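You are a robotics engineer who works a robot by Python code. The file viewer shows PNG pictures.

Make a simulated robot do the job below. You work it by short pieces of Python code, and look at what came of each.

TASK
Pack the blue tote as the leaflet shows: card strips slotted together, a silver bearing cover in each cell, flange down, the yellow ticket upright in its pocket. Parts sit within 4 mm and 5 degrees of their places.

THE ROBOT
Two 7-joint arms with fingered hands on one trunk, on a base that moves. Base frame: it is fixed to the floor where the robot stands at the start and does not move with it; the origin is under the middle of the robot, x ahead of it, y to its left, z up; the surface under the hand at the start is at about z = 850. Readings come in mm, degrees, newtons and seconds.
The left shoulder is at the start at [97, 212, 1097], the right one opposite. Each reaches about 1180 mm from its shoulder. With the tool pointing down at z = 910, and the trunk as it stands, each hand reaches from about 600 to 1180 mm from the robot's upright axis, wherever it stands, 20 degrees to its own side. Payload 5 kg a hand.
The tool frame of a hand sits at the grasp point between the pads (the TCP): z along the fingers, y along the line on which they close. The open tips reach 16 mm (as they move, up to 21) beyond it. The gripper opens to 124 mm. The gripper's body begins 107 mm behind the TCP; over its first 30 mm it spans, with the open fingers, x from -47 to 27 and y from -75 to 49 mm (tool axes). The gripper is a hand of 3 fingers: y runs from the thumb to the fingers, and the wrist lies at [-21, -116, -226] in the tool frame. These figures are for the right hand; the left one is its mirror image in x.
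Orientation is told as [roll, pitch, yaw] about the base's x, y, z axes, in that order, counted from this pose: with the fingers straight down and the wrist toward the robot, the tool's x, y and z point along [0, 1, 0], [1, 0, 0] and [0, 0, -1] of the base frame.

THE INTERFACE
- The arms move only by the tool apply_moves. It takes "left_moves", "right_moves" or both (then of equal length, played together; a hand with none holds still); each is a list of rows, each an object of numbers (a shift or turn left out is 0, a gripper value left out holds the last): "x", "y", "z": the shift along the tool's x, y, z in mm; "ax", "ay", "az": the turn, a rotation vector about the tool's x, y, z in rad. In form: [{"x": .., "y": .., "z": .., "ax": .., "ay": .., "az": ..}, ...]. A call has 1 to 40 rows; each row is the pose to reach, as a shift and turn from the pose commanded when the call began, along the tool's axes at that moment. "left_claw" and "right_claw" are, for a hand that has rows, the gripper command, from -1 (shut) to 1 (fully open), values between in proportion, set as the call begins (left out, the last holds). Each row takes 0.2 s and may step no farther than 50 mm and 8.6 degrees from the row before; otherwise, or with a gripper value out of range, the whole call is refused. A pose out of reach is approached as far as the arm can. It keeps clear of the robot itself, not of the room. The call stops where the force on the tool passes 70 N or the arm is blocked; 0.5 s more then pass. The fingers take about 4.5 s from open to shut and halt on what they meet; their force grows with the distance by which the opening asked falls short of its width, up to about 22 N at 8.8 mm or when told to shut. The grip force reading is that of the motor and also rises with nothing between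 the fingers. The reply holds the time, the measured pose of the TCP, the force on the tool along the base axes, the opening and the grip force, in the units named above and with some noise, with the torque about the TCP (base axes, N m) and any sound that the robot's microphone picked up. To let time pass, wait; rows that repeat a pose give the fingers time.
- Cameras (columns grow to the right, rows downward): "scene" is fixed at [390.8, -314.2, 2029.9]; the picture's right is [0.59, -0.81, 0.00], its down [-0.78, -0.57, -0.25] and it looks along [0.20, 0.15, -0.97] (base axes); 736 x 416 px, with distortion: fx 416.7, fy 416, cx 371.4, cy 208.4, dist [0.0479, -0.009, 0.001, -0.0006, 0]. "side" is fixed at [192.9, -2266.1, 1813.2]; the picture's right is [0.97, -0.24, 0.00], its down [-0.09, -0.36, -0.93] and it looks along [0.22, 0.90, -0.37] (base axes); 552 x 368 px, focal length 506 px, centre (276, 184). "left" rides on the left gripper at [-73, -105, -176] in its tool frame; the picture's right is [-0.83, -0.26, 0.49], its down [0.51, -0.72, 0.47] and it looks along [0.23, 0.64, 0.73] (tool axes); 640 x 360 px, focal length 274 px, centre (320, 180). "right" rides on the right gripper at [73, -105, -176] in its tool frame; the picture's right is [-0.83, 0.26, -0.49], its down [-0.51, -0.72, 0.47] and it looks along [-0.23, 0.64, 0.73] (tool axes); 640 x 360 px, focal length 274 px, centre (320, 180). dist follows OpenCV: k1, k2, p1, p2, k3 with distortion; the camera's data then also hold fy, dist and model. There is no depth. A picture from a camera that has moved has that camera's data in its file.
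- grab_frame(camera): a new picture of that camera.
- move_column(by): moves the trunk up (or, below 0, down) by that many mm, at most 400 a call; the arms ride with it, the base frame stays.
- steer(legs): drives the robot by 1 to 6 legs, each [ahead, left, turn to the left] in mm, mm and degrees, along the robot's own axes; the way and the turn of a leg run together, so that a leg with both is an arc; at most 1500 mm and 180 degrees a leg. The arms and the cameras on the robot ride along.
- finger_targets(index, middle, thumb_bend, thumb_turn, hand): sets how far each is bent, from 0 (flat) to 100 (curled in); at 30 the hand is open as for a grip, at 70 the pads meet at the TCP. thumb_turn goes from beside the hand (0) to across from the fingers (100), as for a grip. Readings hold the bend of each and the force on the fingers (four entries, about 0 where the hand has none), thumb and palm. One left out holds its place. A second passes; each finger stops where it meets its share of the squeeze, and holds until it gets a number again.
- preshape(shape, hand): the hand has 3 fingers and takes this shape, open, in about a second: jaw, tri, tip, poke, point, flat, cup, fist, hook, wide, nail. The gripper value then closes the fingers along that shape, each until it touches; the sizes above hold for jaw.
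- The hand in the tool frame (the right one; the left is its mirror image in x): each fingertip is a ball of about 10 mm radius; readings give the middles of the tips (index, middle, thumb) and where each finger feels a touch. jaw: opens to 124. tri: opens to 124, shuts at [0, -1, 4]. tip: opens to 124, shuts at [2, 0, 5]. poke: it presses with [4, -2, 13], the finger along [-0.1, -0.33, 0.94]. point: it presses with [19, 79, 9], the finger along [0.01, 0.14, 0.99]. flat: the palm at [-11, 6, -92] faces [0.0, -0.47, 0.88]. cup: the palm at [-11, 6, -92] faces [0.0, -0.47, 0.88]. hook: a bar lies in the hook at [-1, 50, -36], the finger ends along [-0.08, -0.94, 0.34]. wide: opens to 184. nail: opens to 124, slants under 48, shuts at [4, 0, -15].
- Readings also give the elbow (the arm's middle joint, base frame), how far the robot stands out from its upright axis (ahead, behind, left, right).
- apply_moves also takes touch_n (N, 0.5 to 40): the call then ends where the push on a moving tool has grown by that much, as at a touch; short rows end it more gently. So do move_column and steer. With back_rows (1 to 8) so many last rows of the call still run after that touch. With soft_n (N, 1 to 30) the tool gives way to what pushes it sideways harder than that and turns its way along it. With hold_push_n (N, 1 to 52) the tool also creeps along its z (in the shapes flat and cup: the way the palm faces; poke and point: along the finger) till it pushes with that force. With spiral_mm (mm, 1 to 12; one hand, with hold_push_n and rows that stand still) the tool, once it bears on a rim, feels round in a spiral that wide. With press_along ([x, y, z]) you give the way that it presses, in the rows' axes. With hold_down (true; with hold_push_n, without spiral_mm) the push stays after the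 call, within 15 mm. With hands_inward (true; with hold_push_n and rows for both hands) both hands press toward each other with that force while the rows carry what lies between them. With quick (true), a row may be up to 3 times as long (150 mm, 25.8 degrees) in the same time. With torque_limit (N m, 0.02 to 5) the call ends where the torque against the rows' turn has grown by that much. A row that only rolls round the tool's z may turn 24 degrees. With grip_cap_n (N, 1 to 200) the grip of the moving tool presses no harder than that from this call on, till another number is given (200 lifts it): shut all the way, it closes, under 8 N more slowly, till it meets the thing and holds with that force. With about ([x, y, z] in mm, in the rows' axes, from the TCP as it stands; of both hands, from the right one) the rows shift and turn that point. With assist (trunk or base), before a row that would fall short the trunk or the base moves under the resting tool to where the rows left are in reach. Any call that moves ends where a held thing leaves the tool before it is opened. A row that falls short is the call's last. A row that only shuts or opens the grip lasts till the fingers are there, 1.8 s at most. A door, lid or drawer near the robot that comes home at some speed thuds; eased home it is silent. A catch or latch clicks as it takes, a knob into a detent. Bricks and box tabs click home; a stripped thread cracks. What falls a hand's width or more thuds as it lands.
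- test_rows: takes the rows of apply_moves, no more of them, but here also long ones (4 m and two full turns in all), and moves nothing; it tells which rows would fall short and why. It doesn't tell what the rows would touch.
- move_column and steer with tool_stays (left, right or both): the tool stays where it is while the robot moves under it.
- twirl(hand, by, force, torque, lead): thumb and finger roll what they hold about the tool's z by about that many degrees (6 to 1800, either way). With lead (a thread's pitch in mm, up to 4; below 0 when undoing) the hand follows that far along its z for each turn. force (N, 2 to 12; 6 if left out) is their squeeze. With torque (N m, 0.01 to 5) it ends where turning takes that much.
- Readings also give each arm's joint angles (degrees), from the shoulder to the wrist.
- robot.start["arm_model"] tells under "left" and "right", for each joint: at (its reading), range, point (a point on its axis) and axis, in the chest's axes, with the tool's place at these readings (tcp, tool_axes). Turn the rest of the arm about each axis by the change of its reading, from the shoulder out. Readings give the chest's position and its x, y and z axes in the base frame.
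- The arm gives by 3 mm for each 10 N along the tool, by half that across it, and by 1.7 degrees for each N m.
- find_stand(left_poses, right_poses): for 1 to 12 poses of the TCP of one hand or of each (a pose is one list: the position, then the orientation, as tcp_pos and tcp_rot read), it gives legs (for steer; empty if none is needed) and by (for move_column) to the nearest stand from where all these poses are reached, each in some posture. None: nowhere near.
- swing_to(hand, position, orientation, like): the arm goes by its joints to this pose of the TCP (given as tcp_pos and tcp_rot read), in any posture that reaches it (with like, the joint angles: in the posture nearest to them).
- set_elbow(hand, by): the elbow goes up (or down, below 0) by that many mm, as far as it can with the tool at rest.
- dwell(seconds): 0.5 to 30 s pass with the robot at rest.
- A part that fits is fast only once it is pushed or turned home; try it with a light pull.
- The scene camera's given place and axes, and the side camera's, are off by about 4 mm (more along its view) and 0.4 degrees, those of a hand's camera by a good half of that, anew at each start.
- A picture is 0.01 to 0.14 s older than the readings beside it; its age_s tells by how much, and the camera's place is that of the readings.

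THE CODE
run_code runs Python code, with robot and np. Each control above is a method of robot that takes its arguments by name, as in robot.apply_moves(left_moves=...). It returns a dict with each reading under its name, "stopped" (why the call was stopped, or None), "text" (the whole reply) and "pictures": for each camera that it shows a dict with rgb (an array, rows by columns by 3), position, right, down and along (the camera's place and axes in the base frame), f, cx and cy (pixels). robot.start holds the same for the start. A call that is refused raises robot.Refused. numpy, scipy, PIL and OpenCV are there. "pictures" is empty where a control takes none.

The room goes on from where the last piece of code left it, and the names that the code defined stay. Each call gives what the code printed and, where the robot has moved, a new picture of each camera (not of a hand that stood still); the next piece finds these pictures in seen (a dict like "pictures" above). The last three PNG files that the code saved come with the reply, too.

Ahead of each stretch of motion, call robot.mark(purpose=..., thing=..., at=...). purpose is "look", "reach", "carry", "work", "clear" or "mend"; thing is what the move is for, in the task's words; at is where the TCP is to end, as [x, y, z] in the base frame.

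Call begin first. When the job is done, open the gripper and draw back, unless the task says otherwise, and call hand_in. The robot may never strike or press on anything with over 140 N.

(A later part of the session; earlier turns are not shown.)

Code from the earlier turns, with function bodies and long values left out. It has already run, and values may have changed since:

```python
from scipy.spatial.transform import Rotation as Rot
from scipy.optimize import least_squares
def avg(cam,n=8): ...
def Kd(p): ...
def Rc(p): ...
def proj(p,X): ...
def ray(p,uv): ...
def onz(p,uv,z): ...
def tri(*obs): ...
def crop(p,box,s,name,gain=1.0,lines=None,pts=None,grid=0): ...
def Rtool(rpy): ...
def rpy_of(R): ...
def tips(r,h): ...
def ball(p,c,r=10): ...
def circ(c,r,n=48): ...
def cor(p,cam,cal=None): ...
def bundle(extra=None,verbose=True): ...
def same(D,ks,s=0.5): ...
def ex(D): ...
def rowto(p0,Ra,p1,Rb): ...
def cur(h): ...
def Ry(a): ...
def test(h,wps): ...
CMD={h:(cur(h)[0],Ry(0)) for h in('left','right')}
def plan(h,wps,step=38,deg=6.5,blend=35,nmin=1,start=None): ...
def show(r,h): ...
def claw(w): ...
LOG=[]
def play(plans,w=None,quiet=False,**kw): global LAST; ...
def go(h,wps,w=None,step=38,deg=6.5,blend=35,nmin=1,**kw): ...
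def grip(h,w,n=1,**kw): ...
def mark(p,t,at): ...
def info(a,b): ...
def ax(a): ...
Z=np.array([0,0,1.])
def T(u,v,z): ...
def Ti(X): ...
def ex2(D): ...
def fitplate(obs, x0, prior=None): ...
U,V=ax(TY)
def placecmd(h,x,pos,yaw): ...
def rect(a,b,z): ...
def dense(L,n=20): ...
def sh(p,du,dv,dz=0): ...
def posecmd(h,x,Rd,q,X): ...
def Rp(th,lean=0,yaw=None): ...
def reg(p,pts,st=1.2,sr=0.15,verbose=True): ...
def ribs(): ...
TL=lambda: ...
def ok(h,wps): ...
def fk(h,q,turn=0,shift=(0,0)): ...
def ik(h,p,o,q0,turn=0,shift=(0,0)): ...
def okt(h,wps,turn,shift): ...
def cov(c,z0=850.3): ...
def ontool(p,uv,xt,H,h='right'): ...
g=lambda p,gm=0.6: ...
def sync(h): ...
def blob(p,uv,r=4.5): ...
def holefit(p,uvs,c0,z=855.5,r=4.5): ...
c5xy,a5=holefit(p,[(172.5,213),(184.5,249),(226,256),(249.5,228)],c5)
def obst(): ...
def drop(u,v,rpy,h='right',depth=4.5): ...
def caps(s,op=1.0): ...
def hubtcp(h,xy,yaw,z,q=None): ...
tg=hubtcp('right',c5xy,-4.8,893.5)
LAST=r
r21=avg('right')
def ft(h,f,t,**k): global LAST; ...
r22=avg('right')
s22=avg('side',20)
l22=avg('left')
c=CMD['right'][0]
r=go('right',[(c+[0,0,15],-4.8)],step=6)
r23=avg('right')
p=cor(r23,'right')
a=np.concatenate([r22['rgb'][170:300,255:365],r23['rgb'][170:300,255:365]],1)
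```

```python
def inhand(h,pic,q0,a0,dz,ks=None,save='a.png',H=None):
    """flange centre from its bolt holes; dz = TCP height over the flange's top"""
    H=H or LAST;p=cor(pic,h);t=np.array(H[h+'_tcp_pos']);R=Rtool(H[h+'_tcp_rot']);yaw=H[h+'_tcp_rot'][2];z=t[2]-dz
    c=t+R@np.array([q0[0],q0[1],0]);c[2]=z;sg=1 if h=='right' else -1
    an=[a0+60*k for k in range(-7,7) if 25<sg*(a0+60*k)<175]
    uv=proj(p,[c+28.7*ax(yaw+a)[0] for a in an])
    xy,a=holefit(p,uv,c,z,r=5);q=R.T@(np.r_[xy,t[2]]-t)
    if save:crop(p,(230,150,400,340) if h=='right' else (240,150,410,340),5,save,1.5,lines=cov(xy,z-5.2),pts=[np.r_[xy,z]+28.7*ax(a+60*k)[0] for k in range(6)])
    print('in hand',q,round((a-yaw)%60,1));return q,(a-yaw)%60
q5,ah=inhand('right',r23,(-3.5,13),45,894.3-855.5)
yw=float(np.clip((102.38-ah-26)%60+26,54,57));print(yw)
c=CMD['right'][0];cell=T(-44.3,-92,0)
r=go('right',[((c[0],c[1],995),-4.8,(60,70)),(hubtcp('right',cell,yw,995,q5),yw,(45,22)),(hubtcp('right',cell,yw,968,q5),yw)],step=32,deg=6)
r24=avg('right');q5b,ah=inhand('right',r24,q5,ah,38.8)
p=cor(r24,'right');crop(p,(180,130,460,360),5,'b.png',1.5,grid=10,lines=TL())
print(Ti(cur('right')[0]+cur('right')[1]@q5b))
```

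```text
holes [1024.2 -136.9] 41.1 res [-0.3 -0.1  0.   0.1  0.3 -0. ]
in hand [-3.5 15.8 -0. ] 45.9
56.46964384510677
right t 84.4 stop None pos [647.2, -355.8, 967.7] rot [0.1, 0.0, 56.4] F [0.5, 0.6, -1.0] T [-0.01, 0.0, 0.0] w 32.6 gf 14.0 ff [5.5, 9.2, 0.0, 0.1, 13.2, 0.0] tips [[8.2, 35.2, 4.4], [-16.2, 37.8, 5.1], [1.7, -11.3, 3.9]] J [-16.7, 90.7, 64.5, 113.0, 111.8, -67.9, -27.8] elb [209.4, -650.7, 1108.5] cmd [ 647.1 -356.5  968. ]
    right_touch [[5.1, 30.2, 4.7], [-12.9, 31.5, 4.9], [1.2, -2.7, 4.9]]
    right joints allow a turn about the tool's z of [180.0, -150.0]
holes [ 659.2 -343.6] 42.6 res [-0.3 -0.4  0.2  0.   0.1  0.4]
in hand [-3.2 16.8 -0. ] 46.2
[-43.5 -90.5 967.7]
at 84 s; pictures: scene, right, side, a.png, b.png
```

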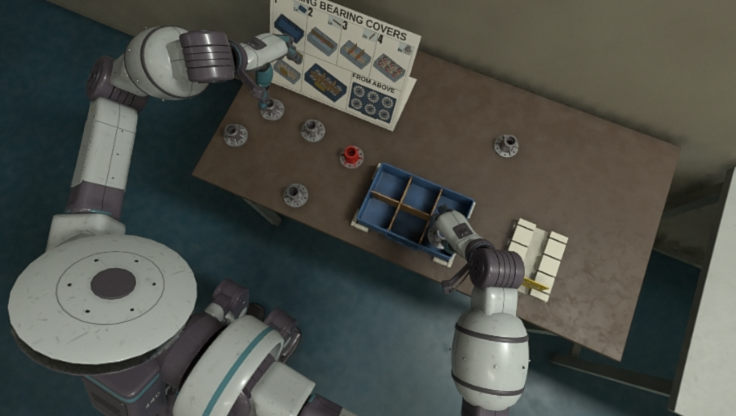

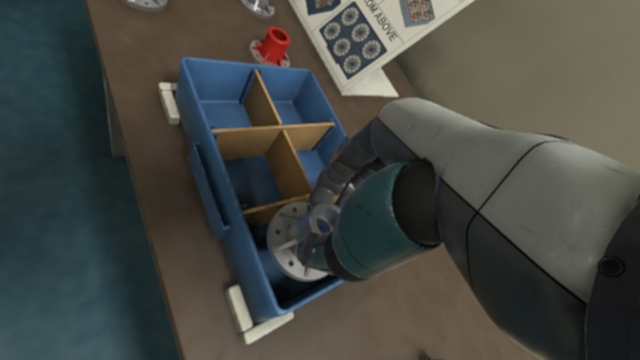

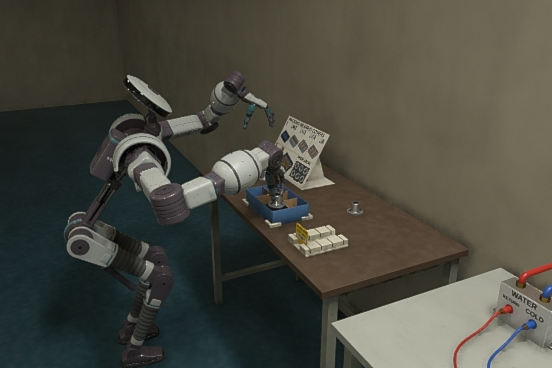

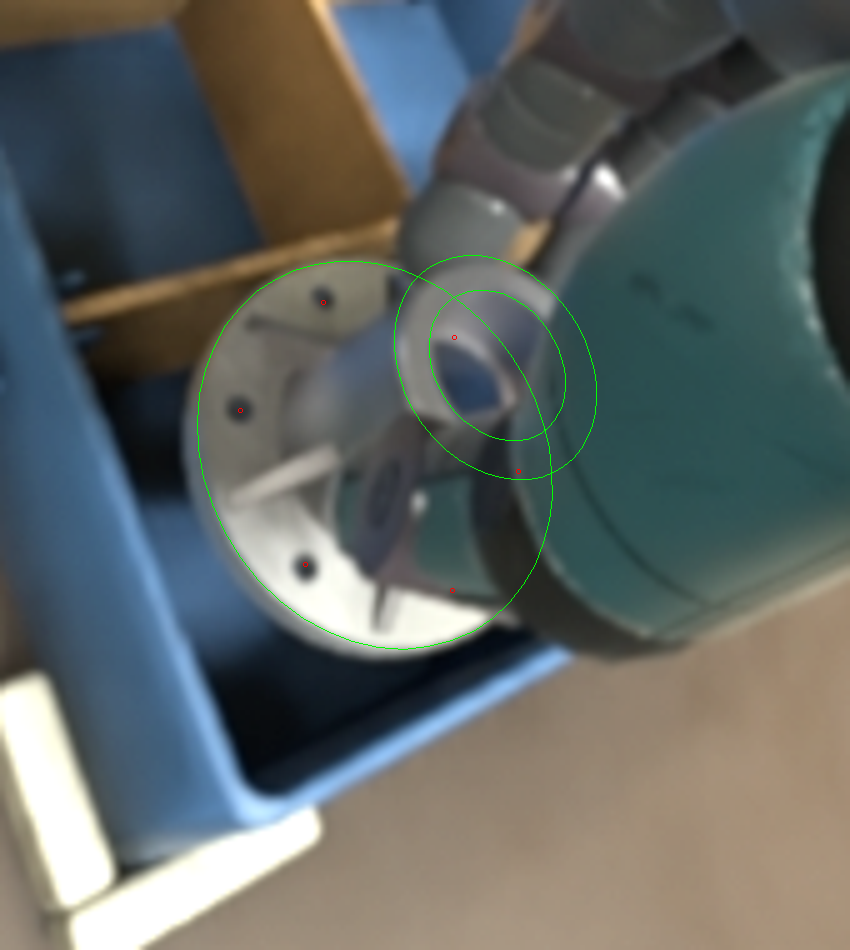

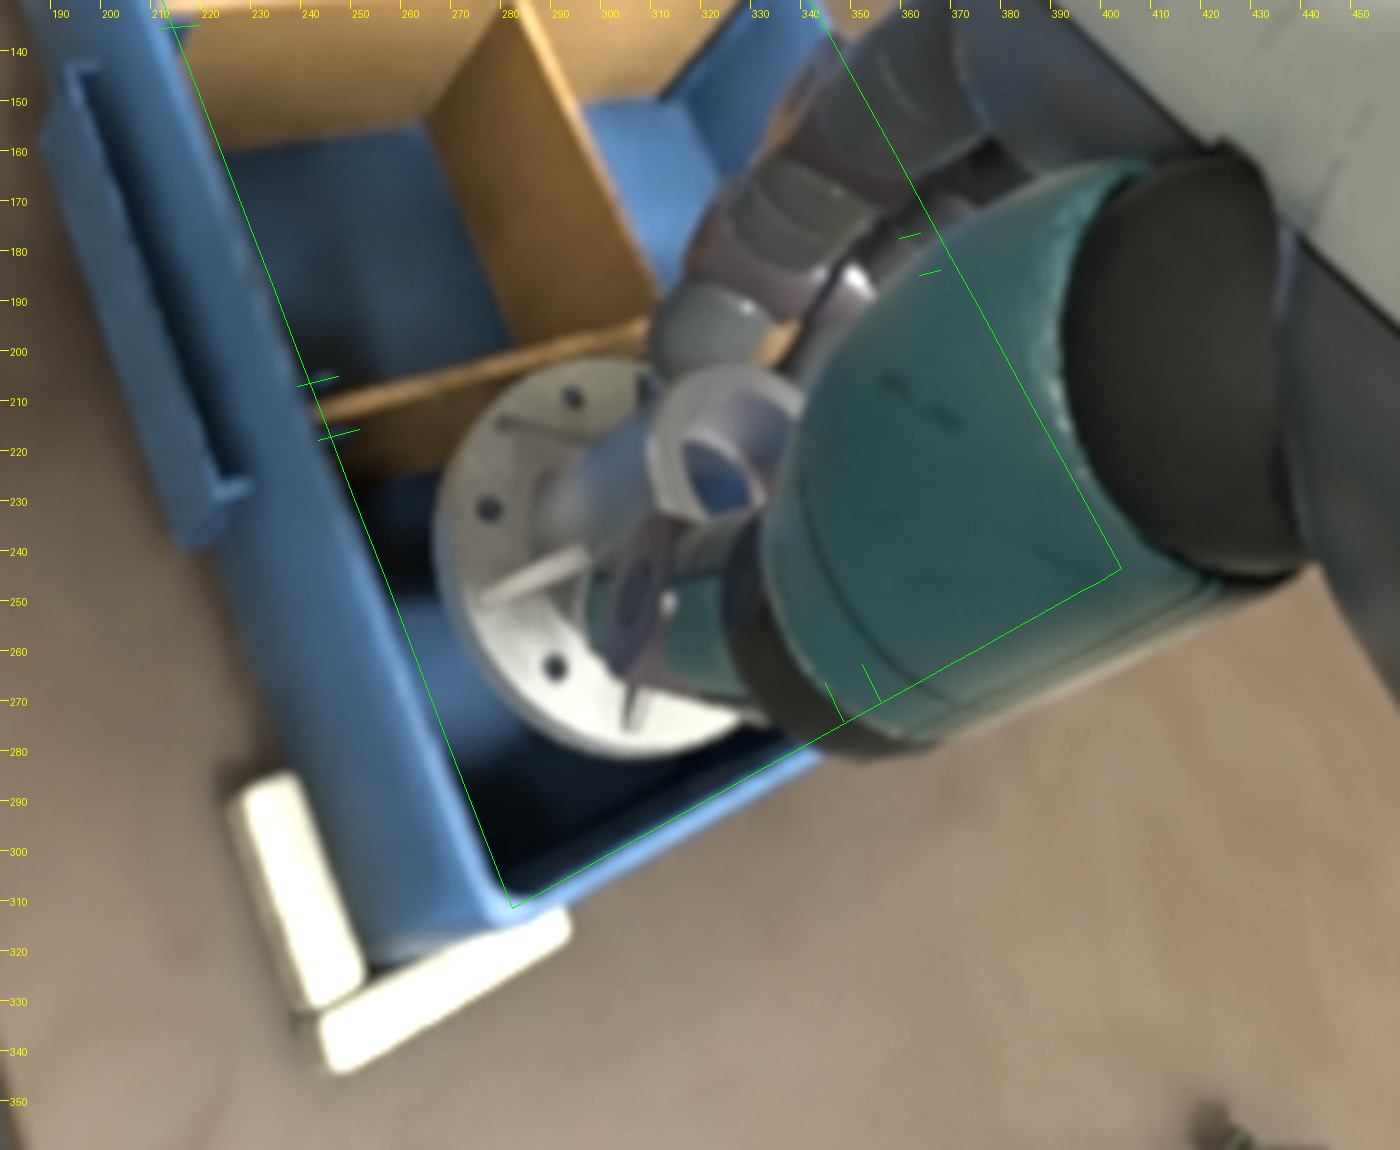

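```python
def lower(h,du,dv,zend=895.5,tn=2.5):
    p1,R=CMD[h];z0=cur(h)[0][2];d=z0-zend;n=int(np.ceil(d/4.6));ds=np.linspace(0,d,n+1)[1:]
    return play({h:[(p1+(du*U+dv*V)*min(1,(i+1)/2)-[0,0,e],R) for i,e in enumerate(ds)]},touch_n=tn)
r=lower('right',-0.8,-1.5)
r25=avg('right');q5b,ah=inhand('right',r25,q5,ah,38.8)
p=cor(r25,'right');crop(p,(180,110,460,360),5,'b.png',1.5,grid=10,lines=TL())
print(Ti(cur('right')[0]+cur('right')[1]@q5b))
```

```text
right t 87.6 stop stopped in row 14 (right hand): the force on the tool changed by as much as was asked; the commanded pose now lies on the row's line, as far along as the tool got pos [646.5, -358.7, 913.8] rot [0.2, 0.0, 56.4] F [-0.3, -0.3, -1.6] T [0.01, -0.01, -0.03] w 35.3 gf 5.1 ff [0.4, 4.2, 0.0, 0.0, 4.6, 0.0] tips [[9.0, 30.6, 5.7], [-14.5, 36.5, 5.1], [-6.6, -18.3, 4.0]] J [-18.8, 89.3, 60.2, 113.9, 109.8, -62.7, -30.4] elb [201.0, -652.2, 1099.1] cmd [ 646.5 -358.7  913.8]
    right_touch [[3.6, 25.5, 5.1], [-11.0, 29.5, 5.2], [-4.3, -7.9, 3.7]]
    right joints allow a turn about the tool's z of [180.0, -160.0]
    stopped in row 14 (right hand) the force on the tool changed by as much as was asked; the commanded pose now lies on the row's line, as far along as the tool got
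holes [ 667.  -342.7] 45.9 res [ 0.6 -2.6 -2.9  2.3  2.3  0.4]
in hand [-8.2 24.7 -0. ] 49.5
[-35.7 -91.3 913.8]
at 88 s; pictures: scene, right, side, a.png, b.png
```

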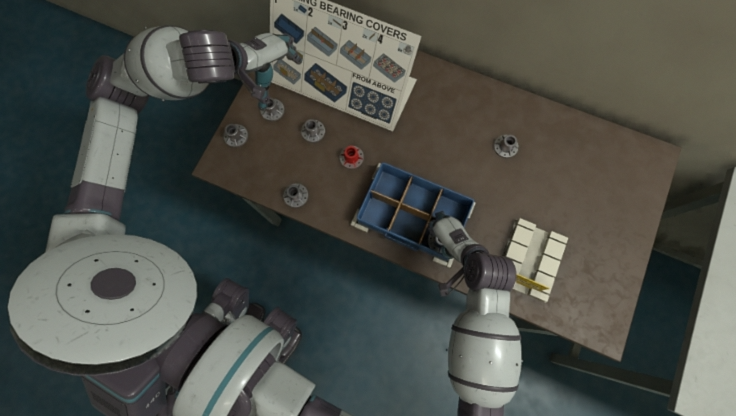

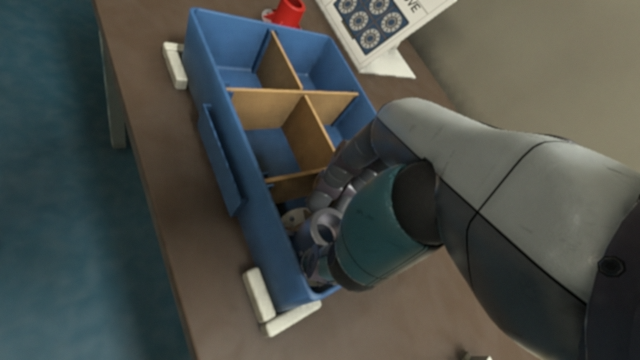

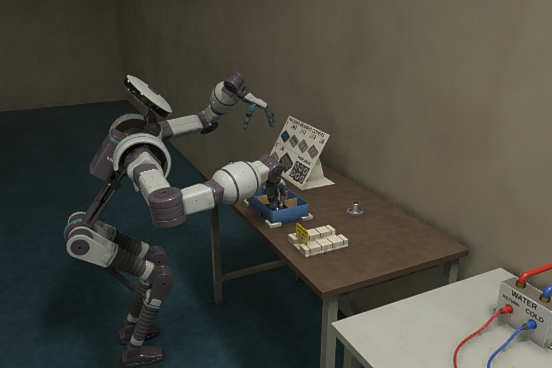

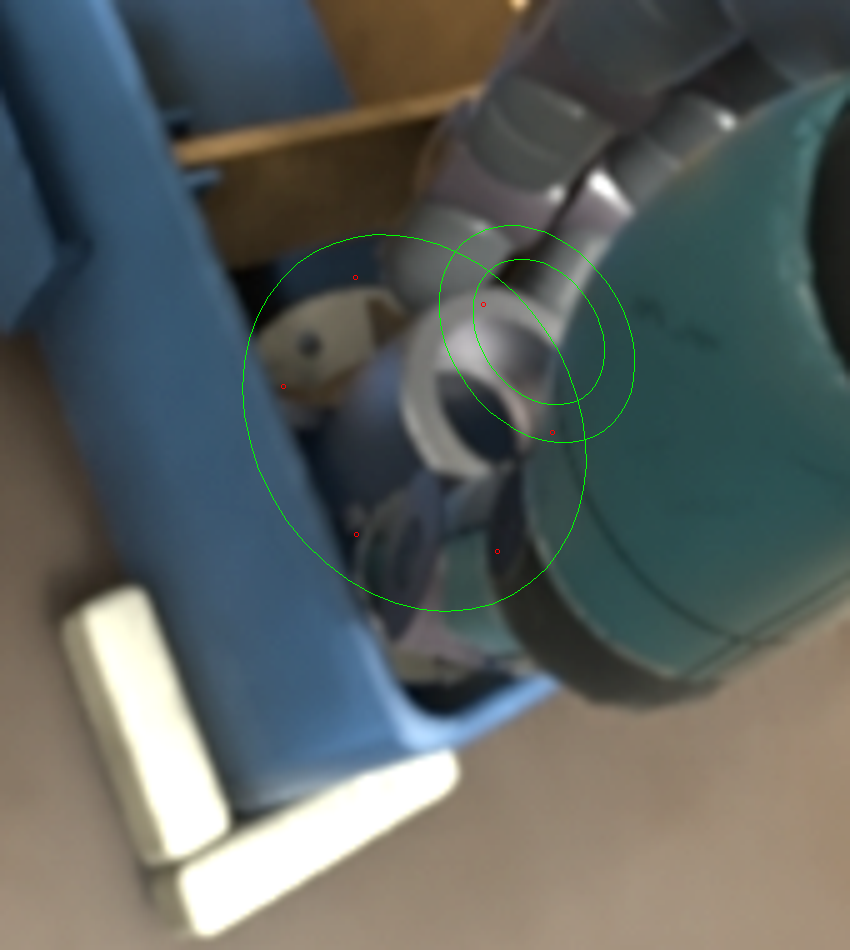

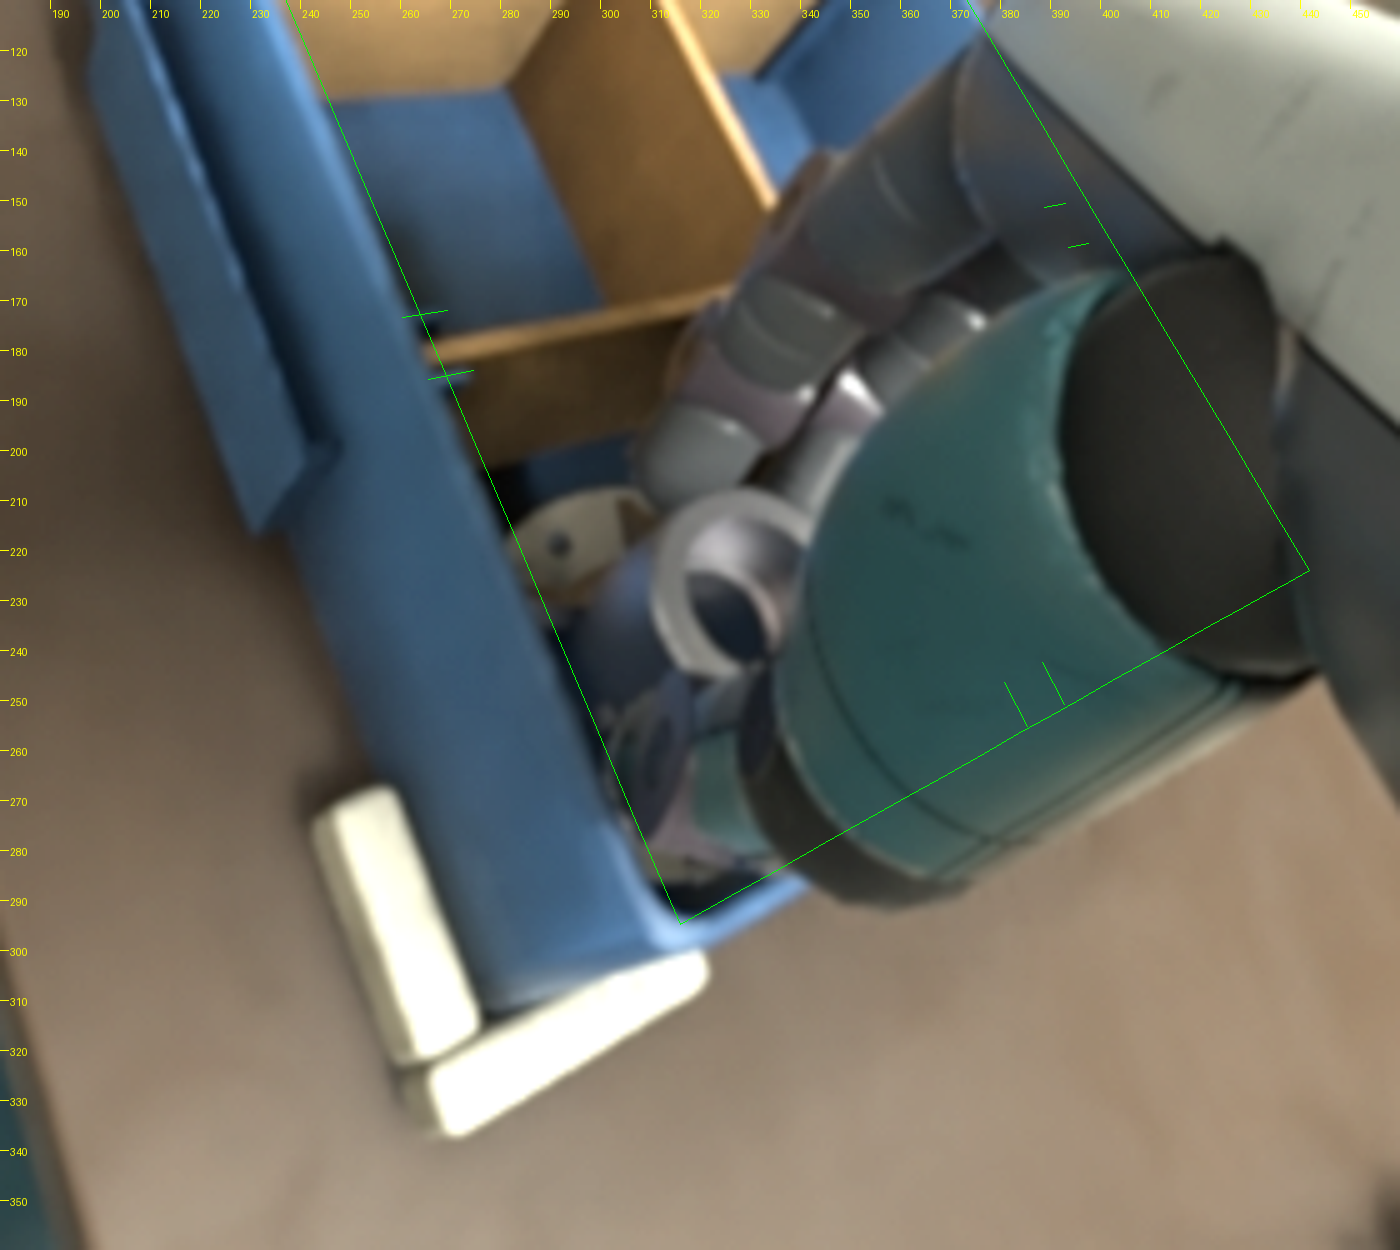

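```python
r25=avg('right',20);crop(g(r25),(270,185,360,300),11,'a.png',1.5,grid=10)
s25=avg('side',20);crop(g(s25),(255,170,305,220),18,'b.png',1.4,grid=5)
c25=avg('scene',20);crop(g(c25),(405,200,475,270),13,'c.png',1.3,grid=10)
```

```text
at 88 s; pictures: a.png, b.png, c.png
```

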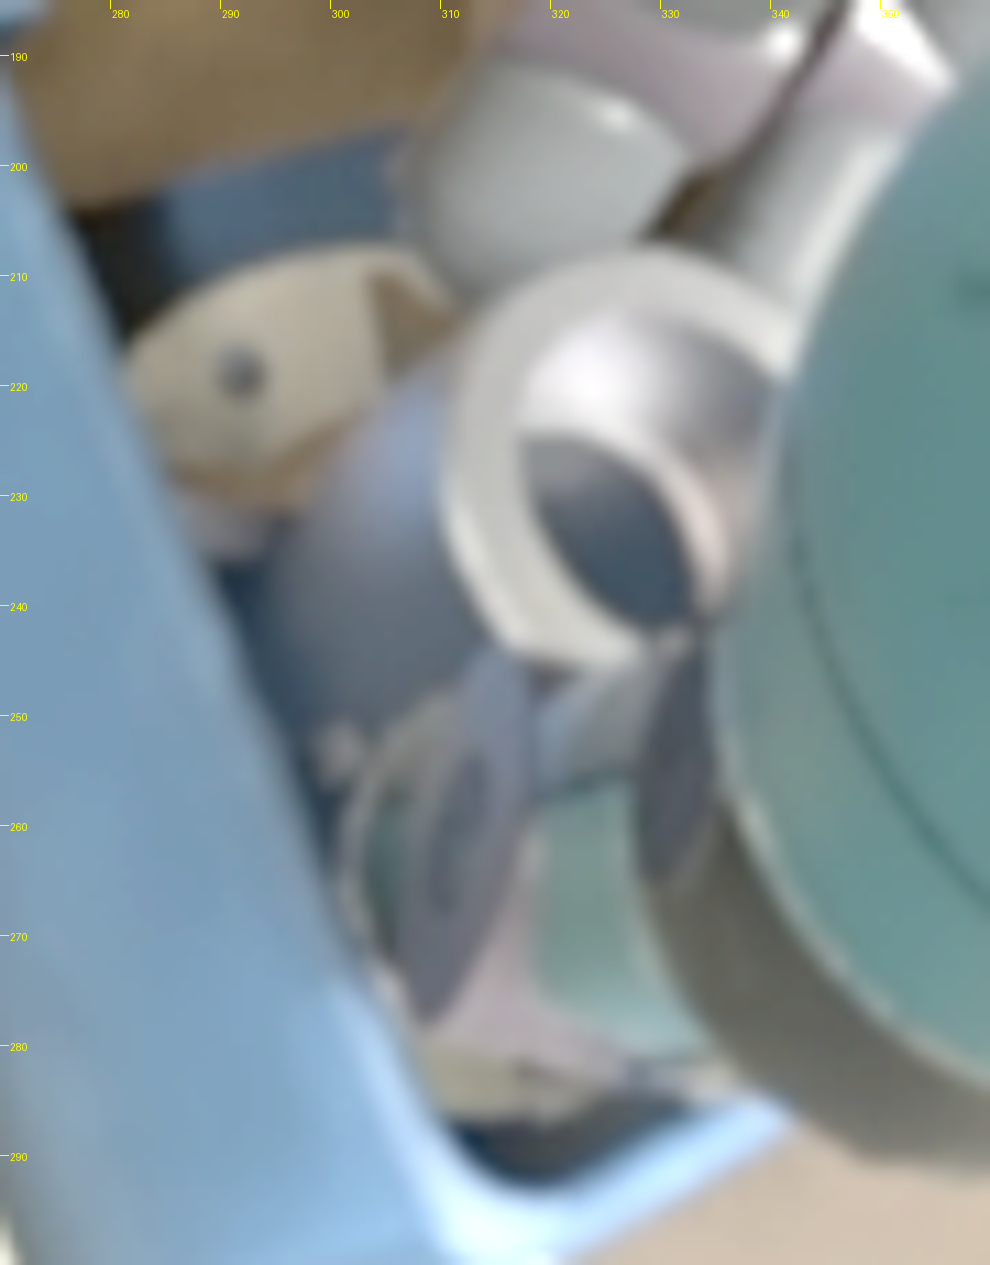

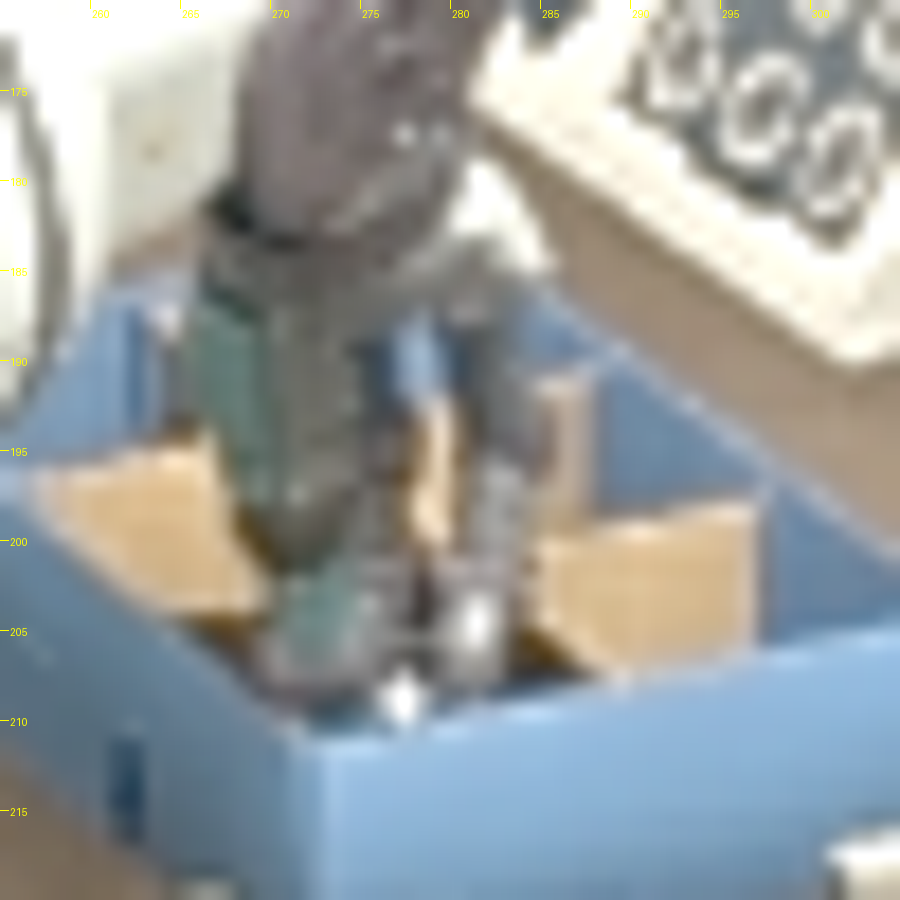

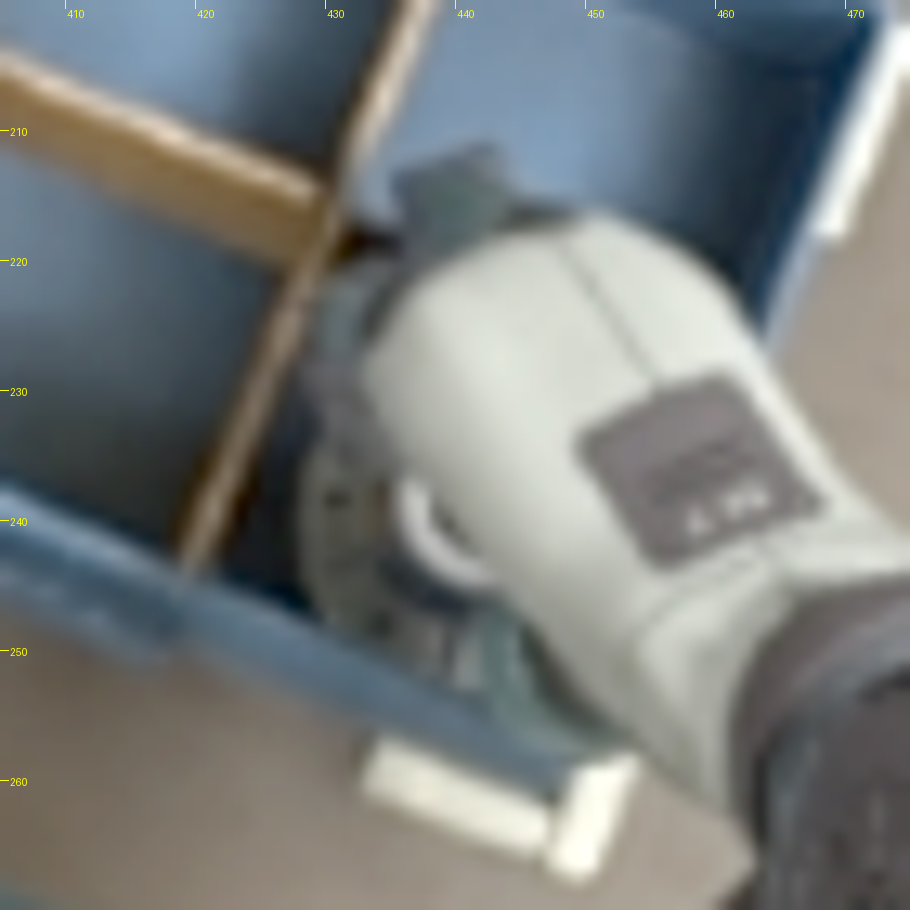

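```python
def fitcover(obs,x0,zs=1.0,ts=3):
    # x: flange-top centre (u,v,z), tilt about U, V ; obs: (pic, radius, height, [uv...])
    def res(x):
        Rr=Rot.from_rotvec(np.radians(x[3]*U+x[4]*V));n=Rr.apply(Z);c=T(*x[:3]);r=[]
        for p,rad,hh,uvs,s in obs:
            o=c+n*hh
            for uv in uvs:
                d=ray(p,uv);X=p['position']+d*((o-p['position'])@n)/(d@n);r.append((np.linalg.norm(X-o)-rad)/s)
        return np.r_[r,(x[2]-x0[2])/zs,x[3]/ts,x[4]/ts]
    s=least_squares(res,np.array(x0,float));print('cover',s.x,'res',s.fun);return s.x
p=cor(r25,'right');pc=sh(cor(c25,'scene'),-0.4,1.2,0.7)
xc=fitcover([(p,19.1,39.5,[(310.3,227),(313,214.5),(320,208.8),(328,207.4),(336,209.8),(312.5,238)],.5),(p,13,39.8,[(317,225),(320,234),(328,241.5),(328,213.5),(338,219)],.5),(p,36.5,0,[(281.5,217.5),(290,210.5),(302,207.2)],.5),(p,36.5,-4.5,[(313,286.3)],1),(p,28.7,0,[(291.7,219)],.5),(pc,36.5,0,[(428.2,241),(430,247.5)],1.2),(pc,28.7,0,[(431,238.3)],1.2)],[-44,-97,875,0,0])
print(Ti(tips(LAST,'right')))
```

```text
cover [ -45.  -100.   873.8   -1.3   -2.3] res [-0.3 -0.2 -0.6 -0.3 -0.4  1.5  0.5 -1.3 -2.4  0.5 -2.6 -1.1  0.   0.8 -1.   0.1 -0.4  0.2  0.1 -1.2 -0.4 -0.8]
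[[ -43.4  -74.8  908.1]
 [ -22.8  -87.6  908.6]
 [ -67.7 -120.   909.8]]
at 88 s; pictures: none, as the robot has not moved
```

```python
p1,R=CMD['right']
mark('mend','silver bearing cover',p1+7.5*V)
r=play({'right':[(p1+(7.5*V+0.6*U)*f,R) for f in(.3,.7,1)]},touch_n=2.5)
r26=avg('right',20);crop(g(r26),(270,185,360,300),11,'a.png',1.5,grid=10)
c26=avg('scene',20);crop(g(c26),(405,200,475,270),13,'c.png',1.3,grid=10)
print(Ti(cur('right')[0])-Ti(p1))
```

```text
right t 88.7 stop None pos [645.7, -353.3, 914.7] rot [0.1, -0.1, 56.4] F [-1.3, -1.4, 0.2] T [0.05, -0.03, -0.01] w 33.9 gf 12.8 ff [2.0, 11.9, 0.0, 0.0, 12.0, 0.0] tips [[7.9, 37.5, 4.9], [-16.4, 39.0, 5.8], [-0.7, -11.1, 3.6]] J [-18.7, 89.6, 60.1, 114.7, 109.4, -62.2, -29.3] elb [202.3, -651.3, 1099.3] cmd [ 645.5 -351.2  913.8]
    right_touch [[3.8, 31.2, 4.1], [-11.7, 34.9, 4.7], [-1.5, -2.2, 4.1]]
    right joints allow a turn about the tool's z of [180.0, -160.0]
[0.4 5.4 0.9]
at 89 s; pictures: scene, right, side, a.png, c.png
```

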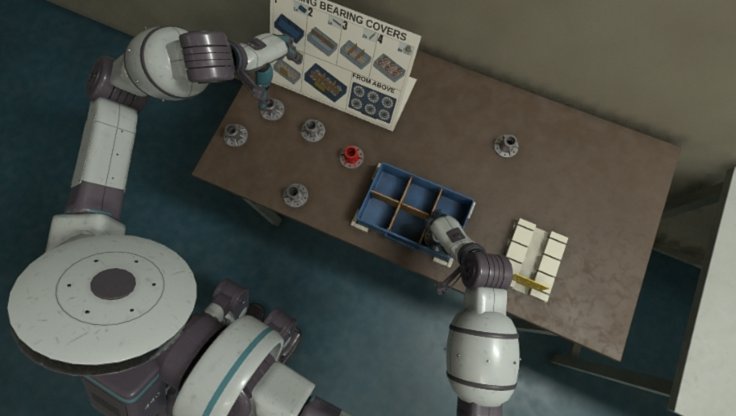

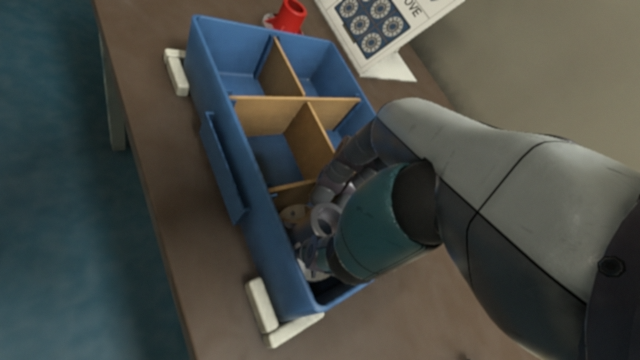

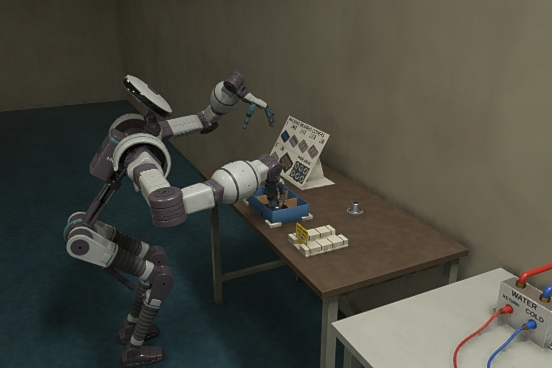

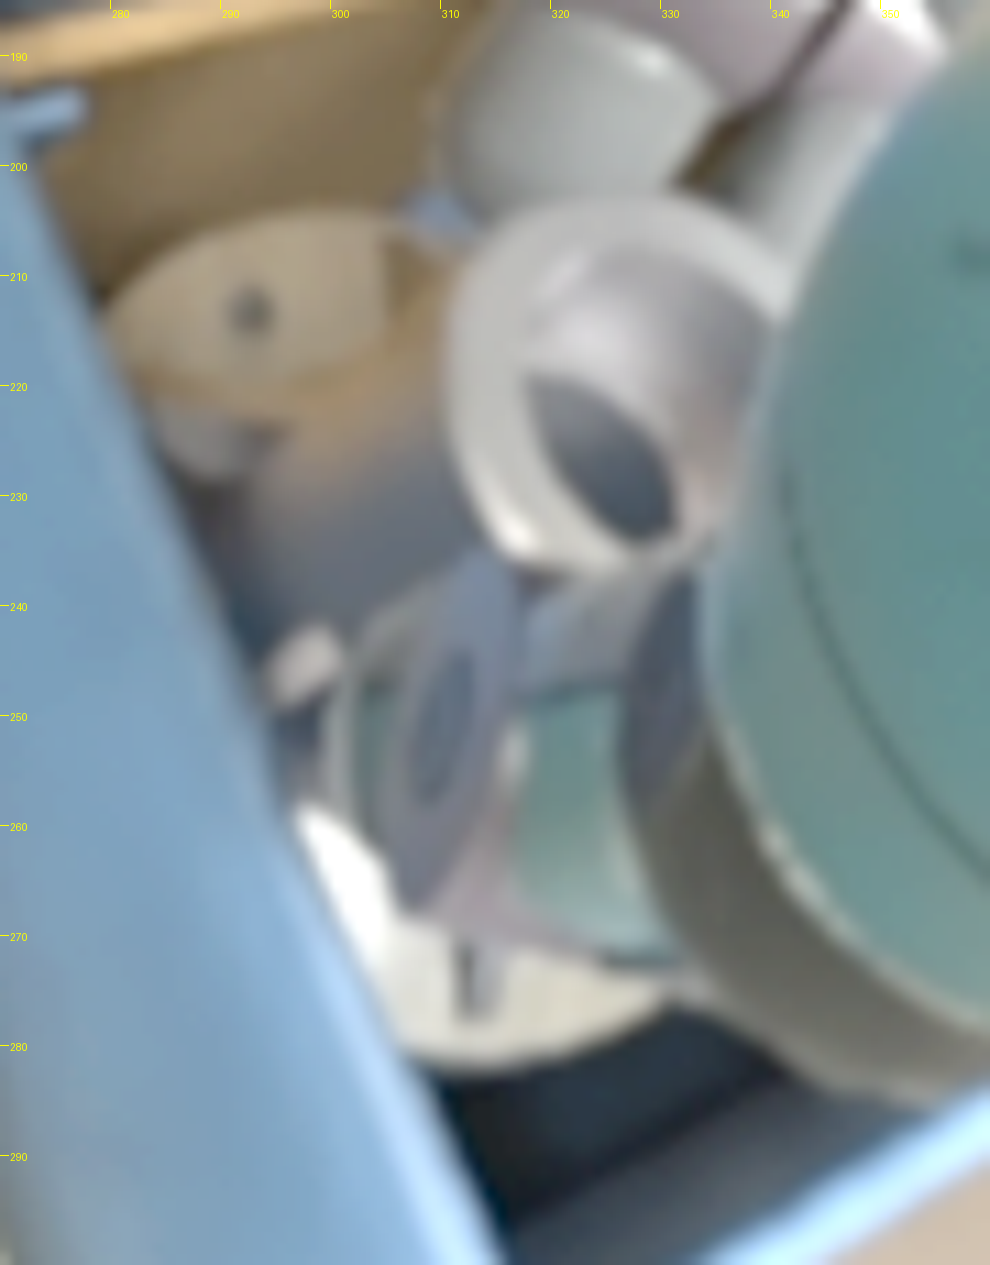

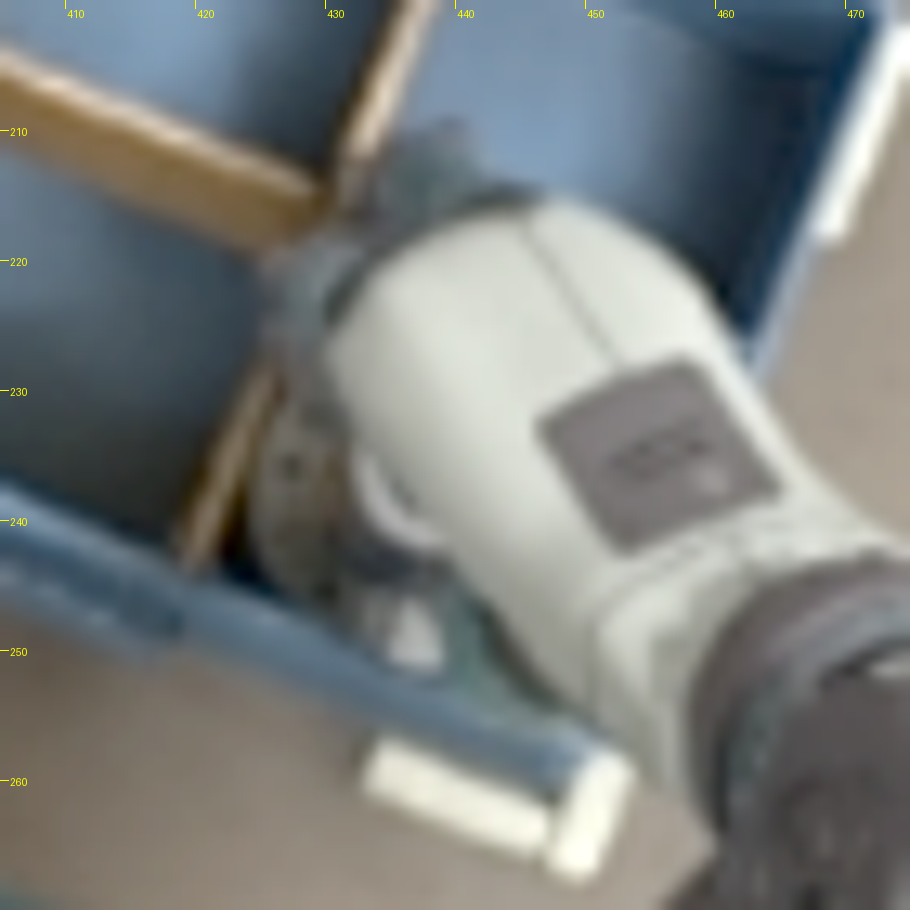

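```python
p=cor(r26,'right');pc=sh(cor(c26,'scene'),-0.4,1.2,0.7)
xc=fitcover([(p,19.1,39.5,[(310.6,220),(312.8,209.5),(319,203.8),(326,202.4),(335,205),(313,231)],.5),(p,36.5,0,[(280,212),(288,206),(300,203.7)],.5),(p,36.5,-3,[(313,282.2),(325,279.3)],1),(p,28.7,0,[(292.8,213.2)],.5),(pc,36.5,0,[(424.3,238.5),(426,244.3)],1.2),(pc,28.7,0,[(427.4,235.7)],1.2)],[-44,-92,875,0,0])
crop(p,(180,110,460,360),5,'b.png',1.5,grid=10,lines=TL()+cov(T(*xc[:3]),xc[2]-5.2))
```

```text
cover [-44.7 -88.7 875.2  -0.6   0.2] res [-0.4  0.   0.1  0.2  0.1  0.4  0.   0.6 -0.2  0.2  0.8 -0.2  0.3 -0.5  0.6  0.2 -0.2  0.1]
at 89 s; pictures: b.png
```

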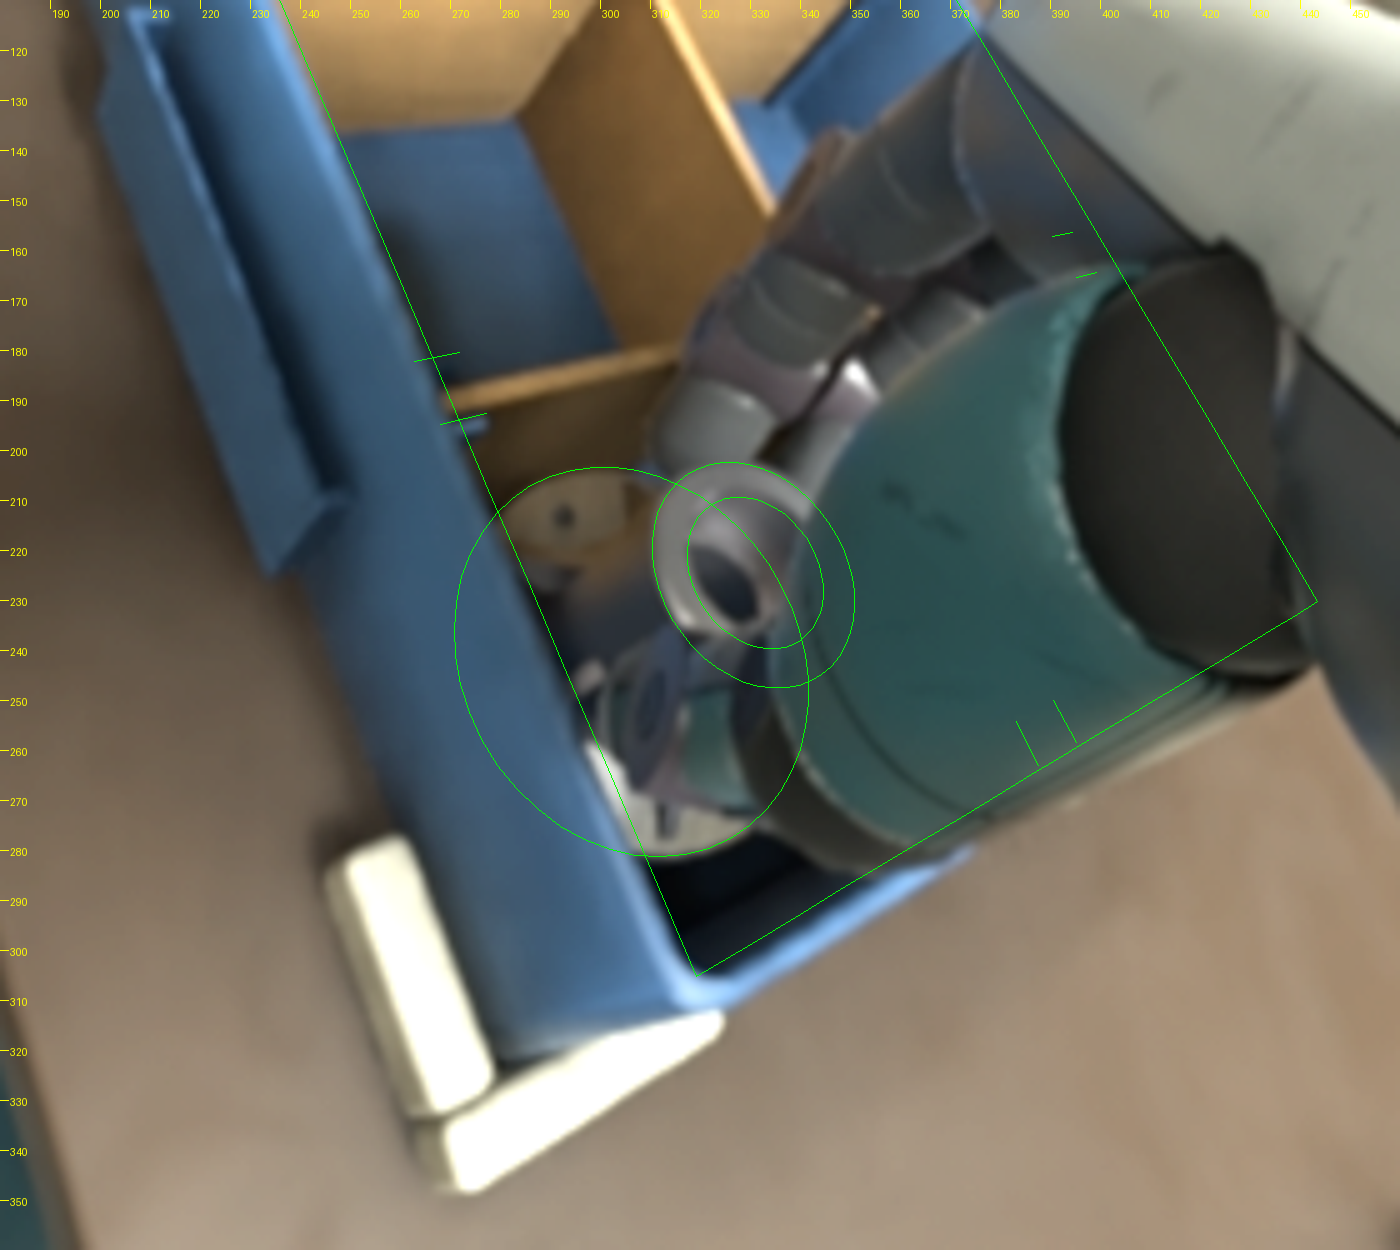

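```python
p1,R=CMD['right'];m0=cur('right')[0]
r=play({'right':[(p1+(-4.8*V)*f,R) for f in(.5,1)]})
print(Ti(cur('right')[0])-Ti(m0))
r27=avg('right');p=cor(r27,'right');crop(p,(240,150,400,330),6,'a.png',1.8,grid=10,lines=TL()+cov(T(-44.3,-92,0),869.5))
mark('clear','silver bearing cover',CMD['right'][0]+[0,0,70])
r=ft('right',49,63)
r28=avg('right');p=cor(r28,'right');crop(p,(240,150,400,330),6,'b.png',1.8,grid=10,lines=TL()+cov(T(-44.3,-92,0),853))
c28=avg('scene',20);pc=sh(cor(c28,'scene'),-0.4,1.2,0.7);crop(g(pc),(405,200,475,270),13,'c.png',1.3,grid=10,lines=TL()+cov(T(-44.3,-92,0),853))
```

```text
right t 89.7 stop None pos [648.2, -356.1, 914.3] rot [0.0, 0.0, 56.5] F [-2.2, -0.1, 0.2] T [0.1, -0.04, 0.11] w 33.0 gf 12.4 ff [4.6, 9.0, 0.0, 0.0, 10.9, 0.0] tips [[7.8, 33.9, 6.9], [-15.9, 37.6, 4.7], [-2.8, -11.1, 4.2]] J [-18.6, 89.5, 60.0, 114.1, 109.8, -62.5, -30.2] elb [204.2, -652.4, 1096.3] cmd [ 646.5 -355.9  913.8]
    right_touch [[4.4, 29.8, 5.4], [-11.5, 31.8, 5.1], [-3.5, -3.7, 4.7]]
    right joints allow a turn about the tool's z of [180.0, -160.0]
[ 1.8 -3.3 -0.4]
right t 90.9 stop None pos [648.2, -354.1, 917.3] rot [-0.1, -0.2, 56.9] F [3.9, 2.9, 3.1] T [0.08, -0.09, 0.21] w 57.8 gf 3.9 ff [0.1, 3.1, 0.0, 0.0, 4.9, 0.0] tips [[8.2, 40.4, 5.9], [-16.5, 37.3, 5.8], [-5.7, -31.5, 4.7]] J [-18.5, 89.6, 60.0, 114.0, 110.1, -62.4, -30.6] elb [202.8, -652.2, 1098.1] cmd [ 646.5 -355.9  913.8]
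    left_mean force [-0.19, 0.06, 0.05]
    right_mean force [0.13, 1.0, 1.8]
    right_touch [None, [-19.7, 56.4, 2.0], [3.9, -42.5, -4.1]]
   bend [49.0, 52.0, 62.0, 100.0]
at 91 s; pictures: scene, right, side, a.png, b.png, c.png
```

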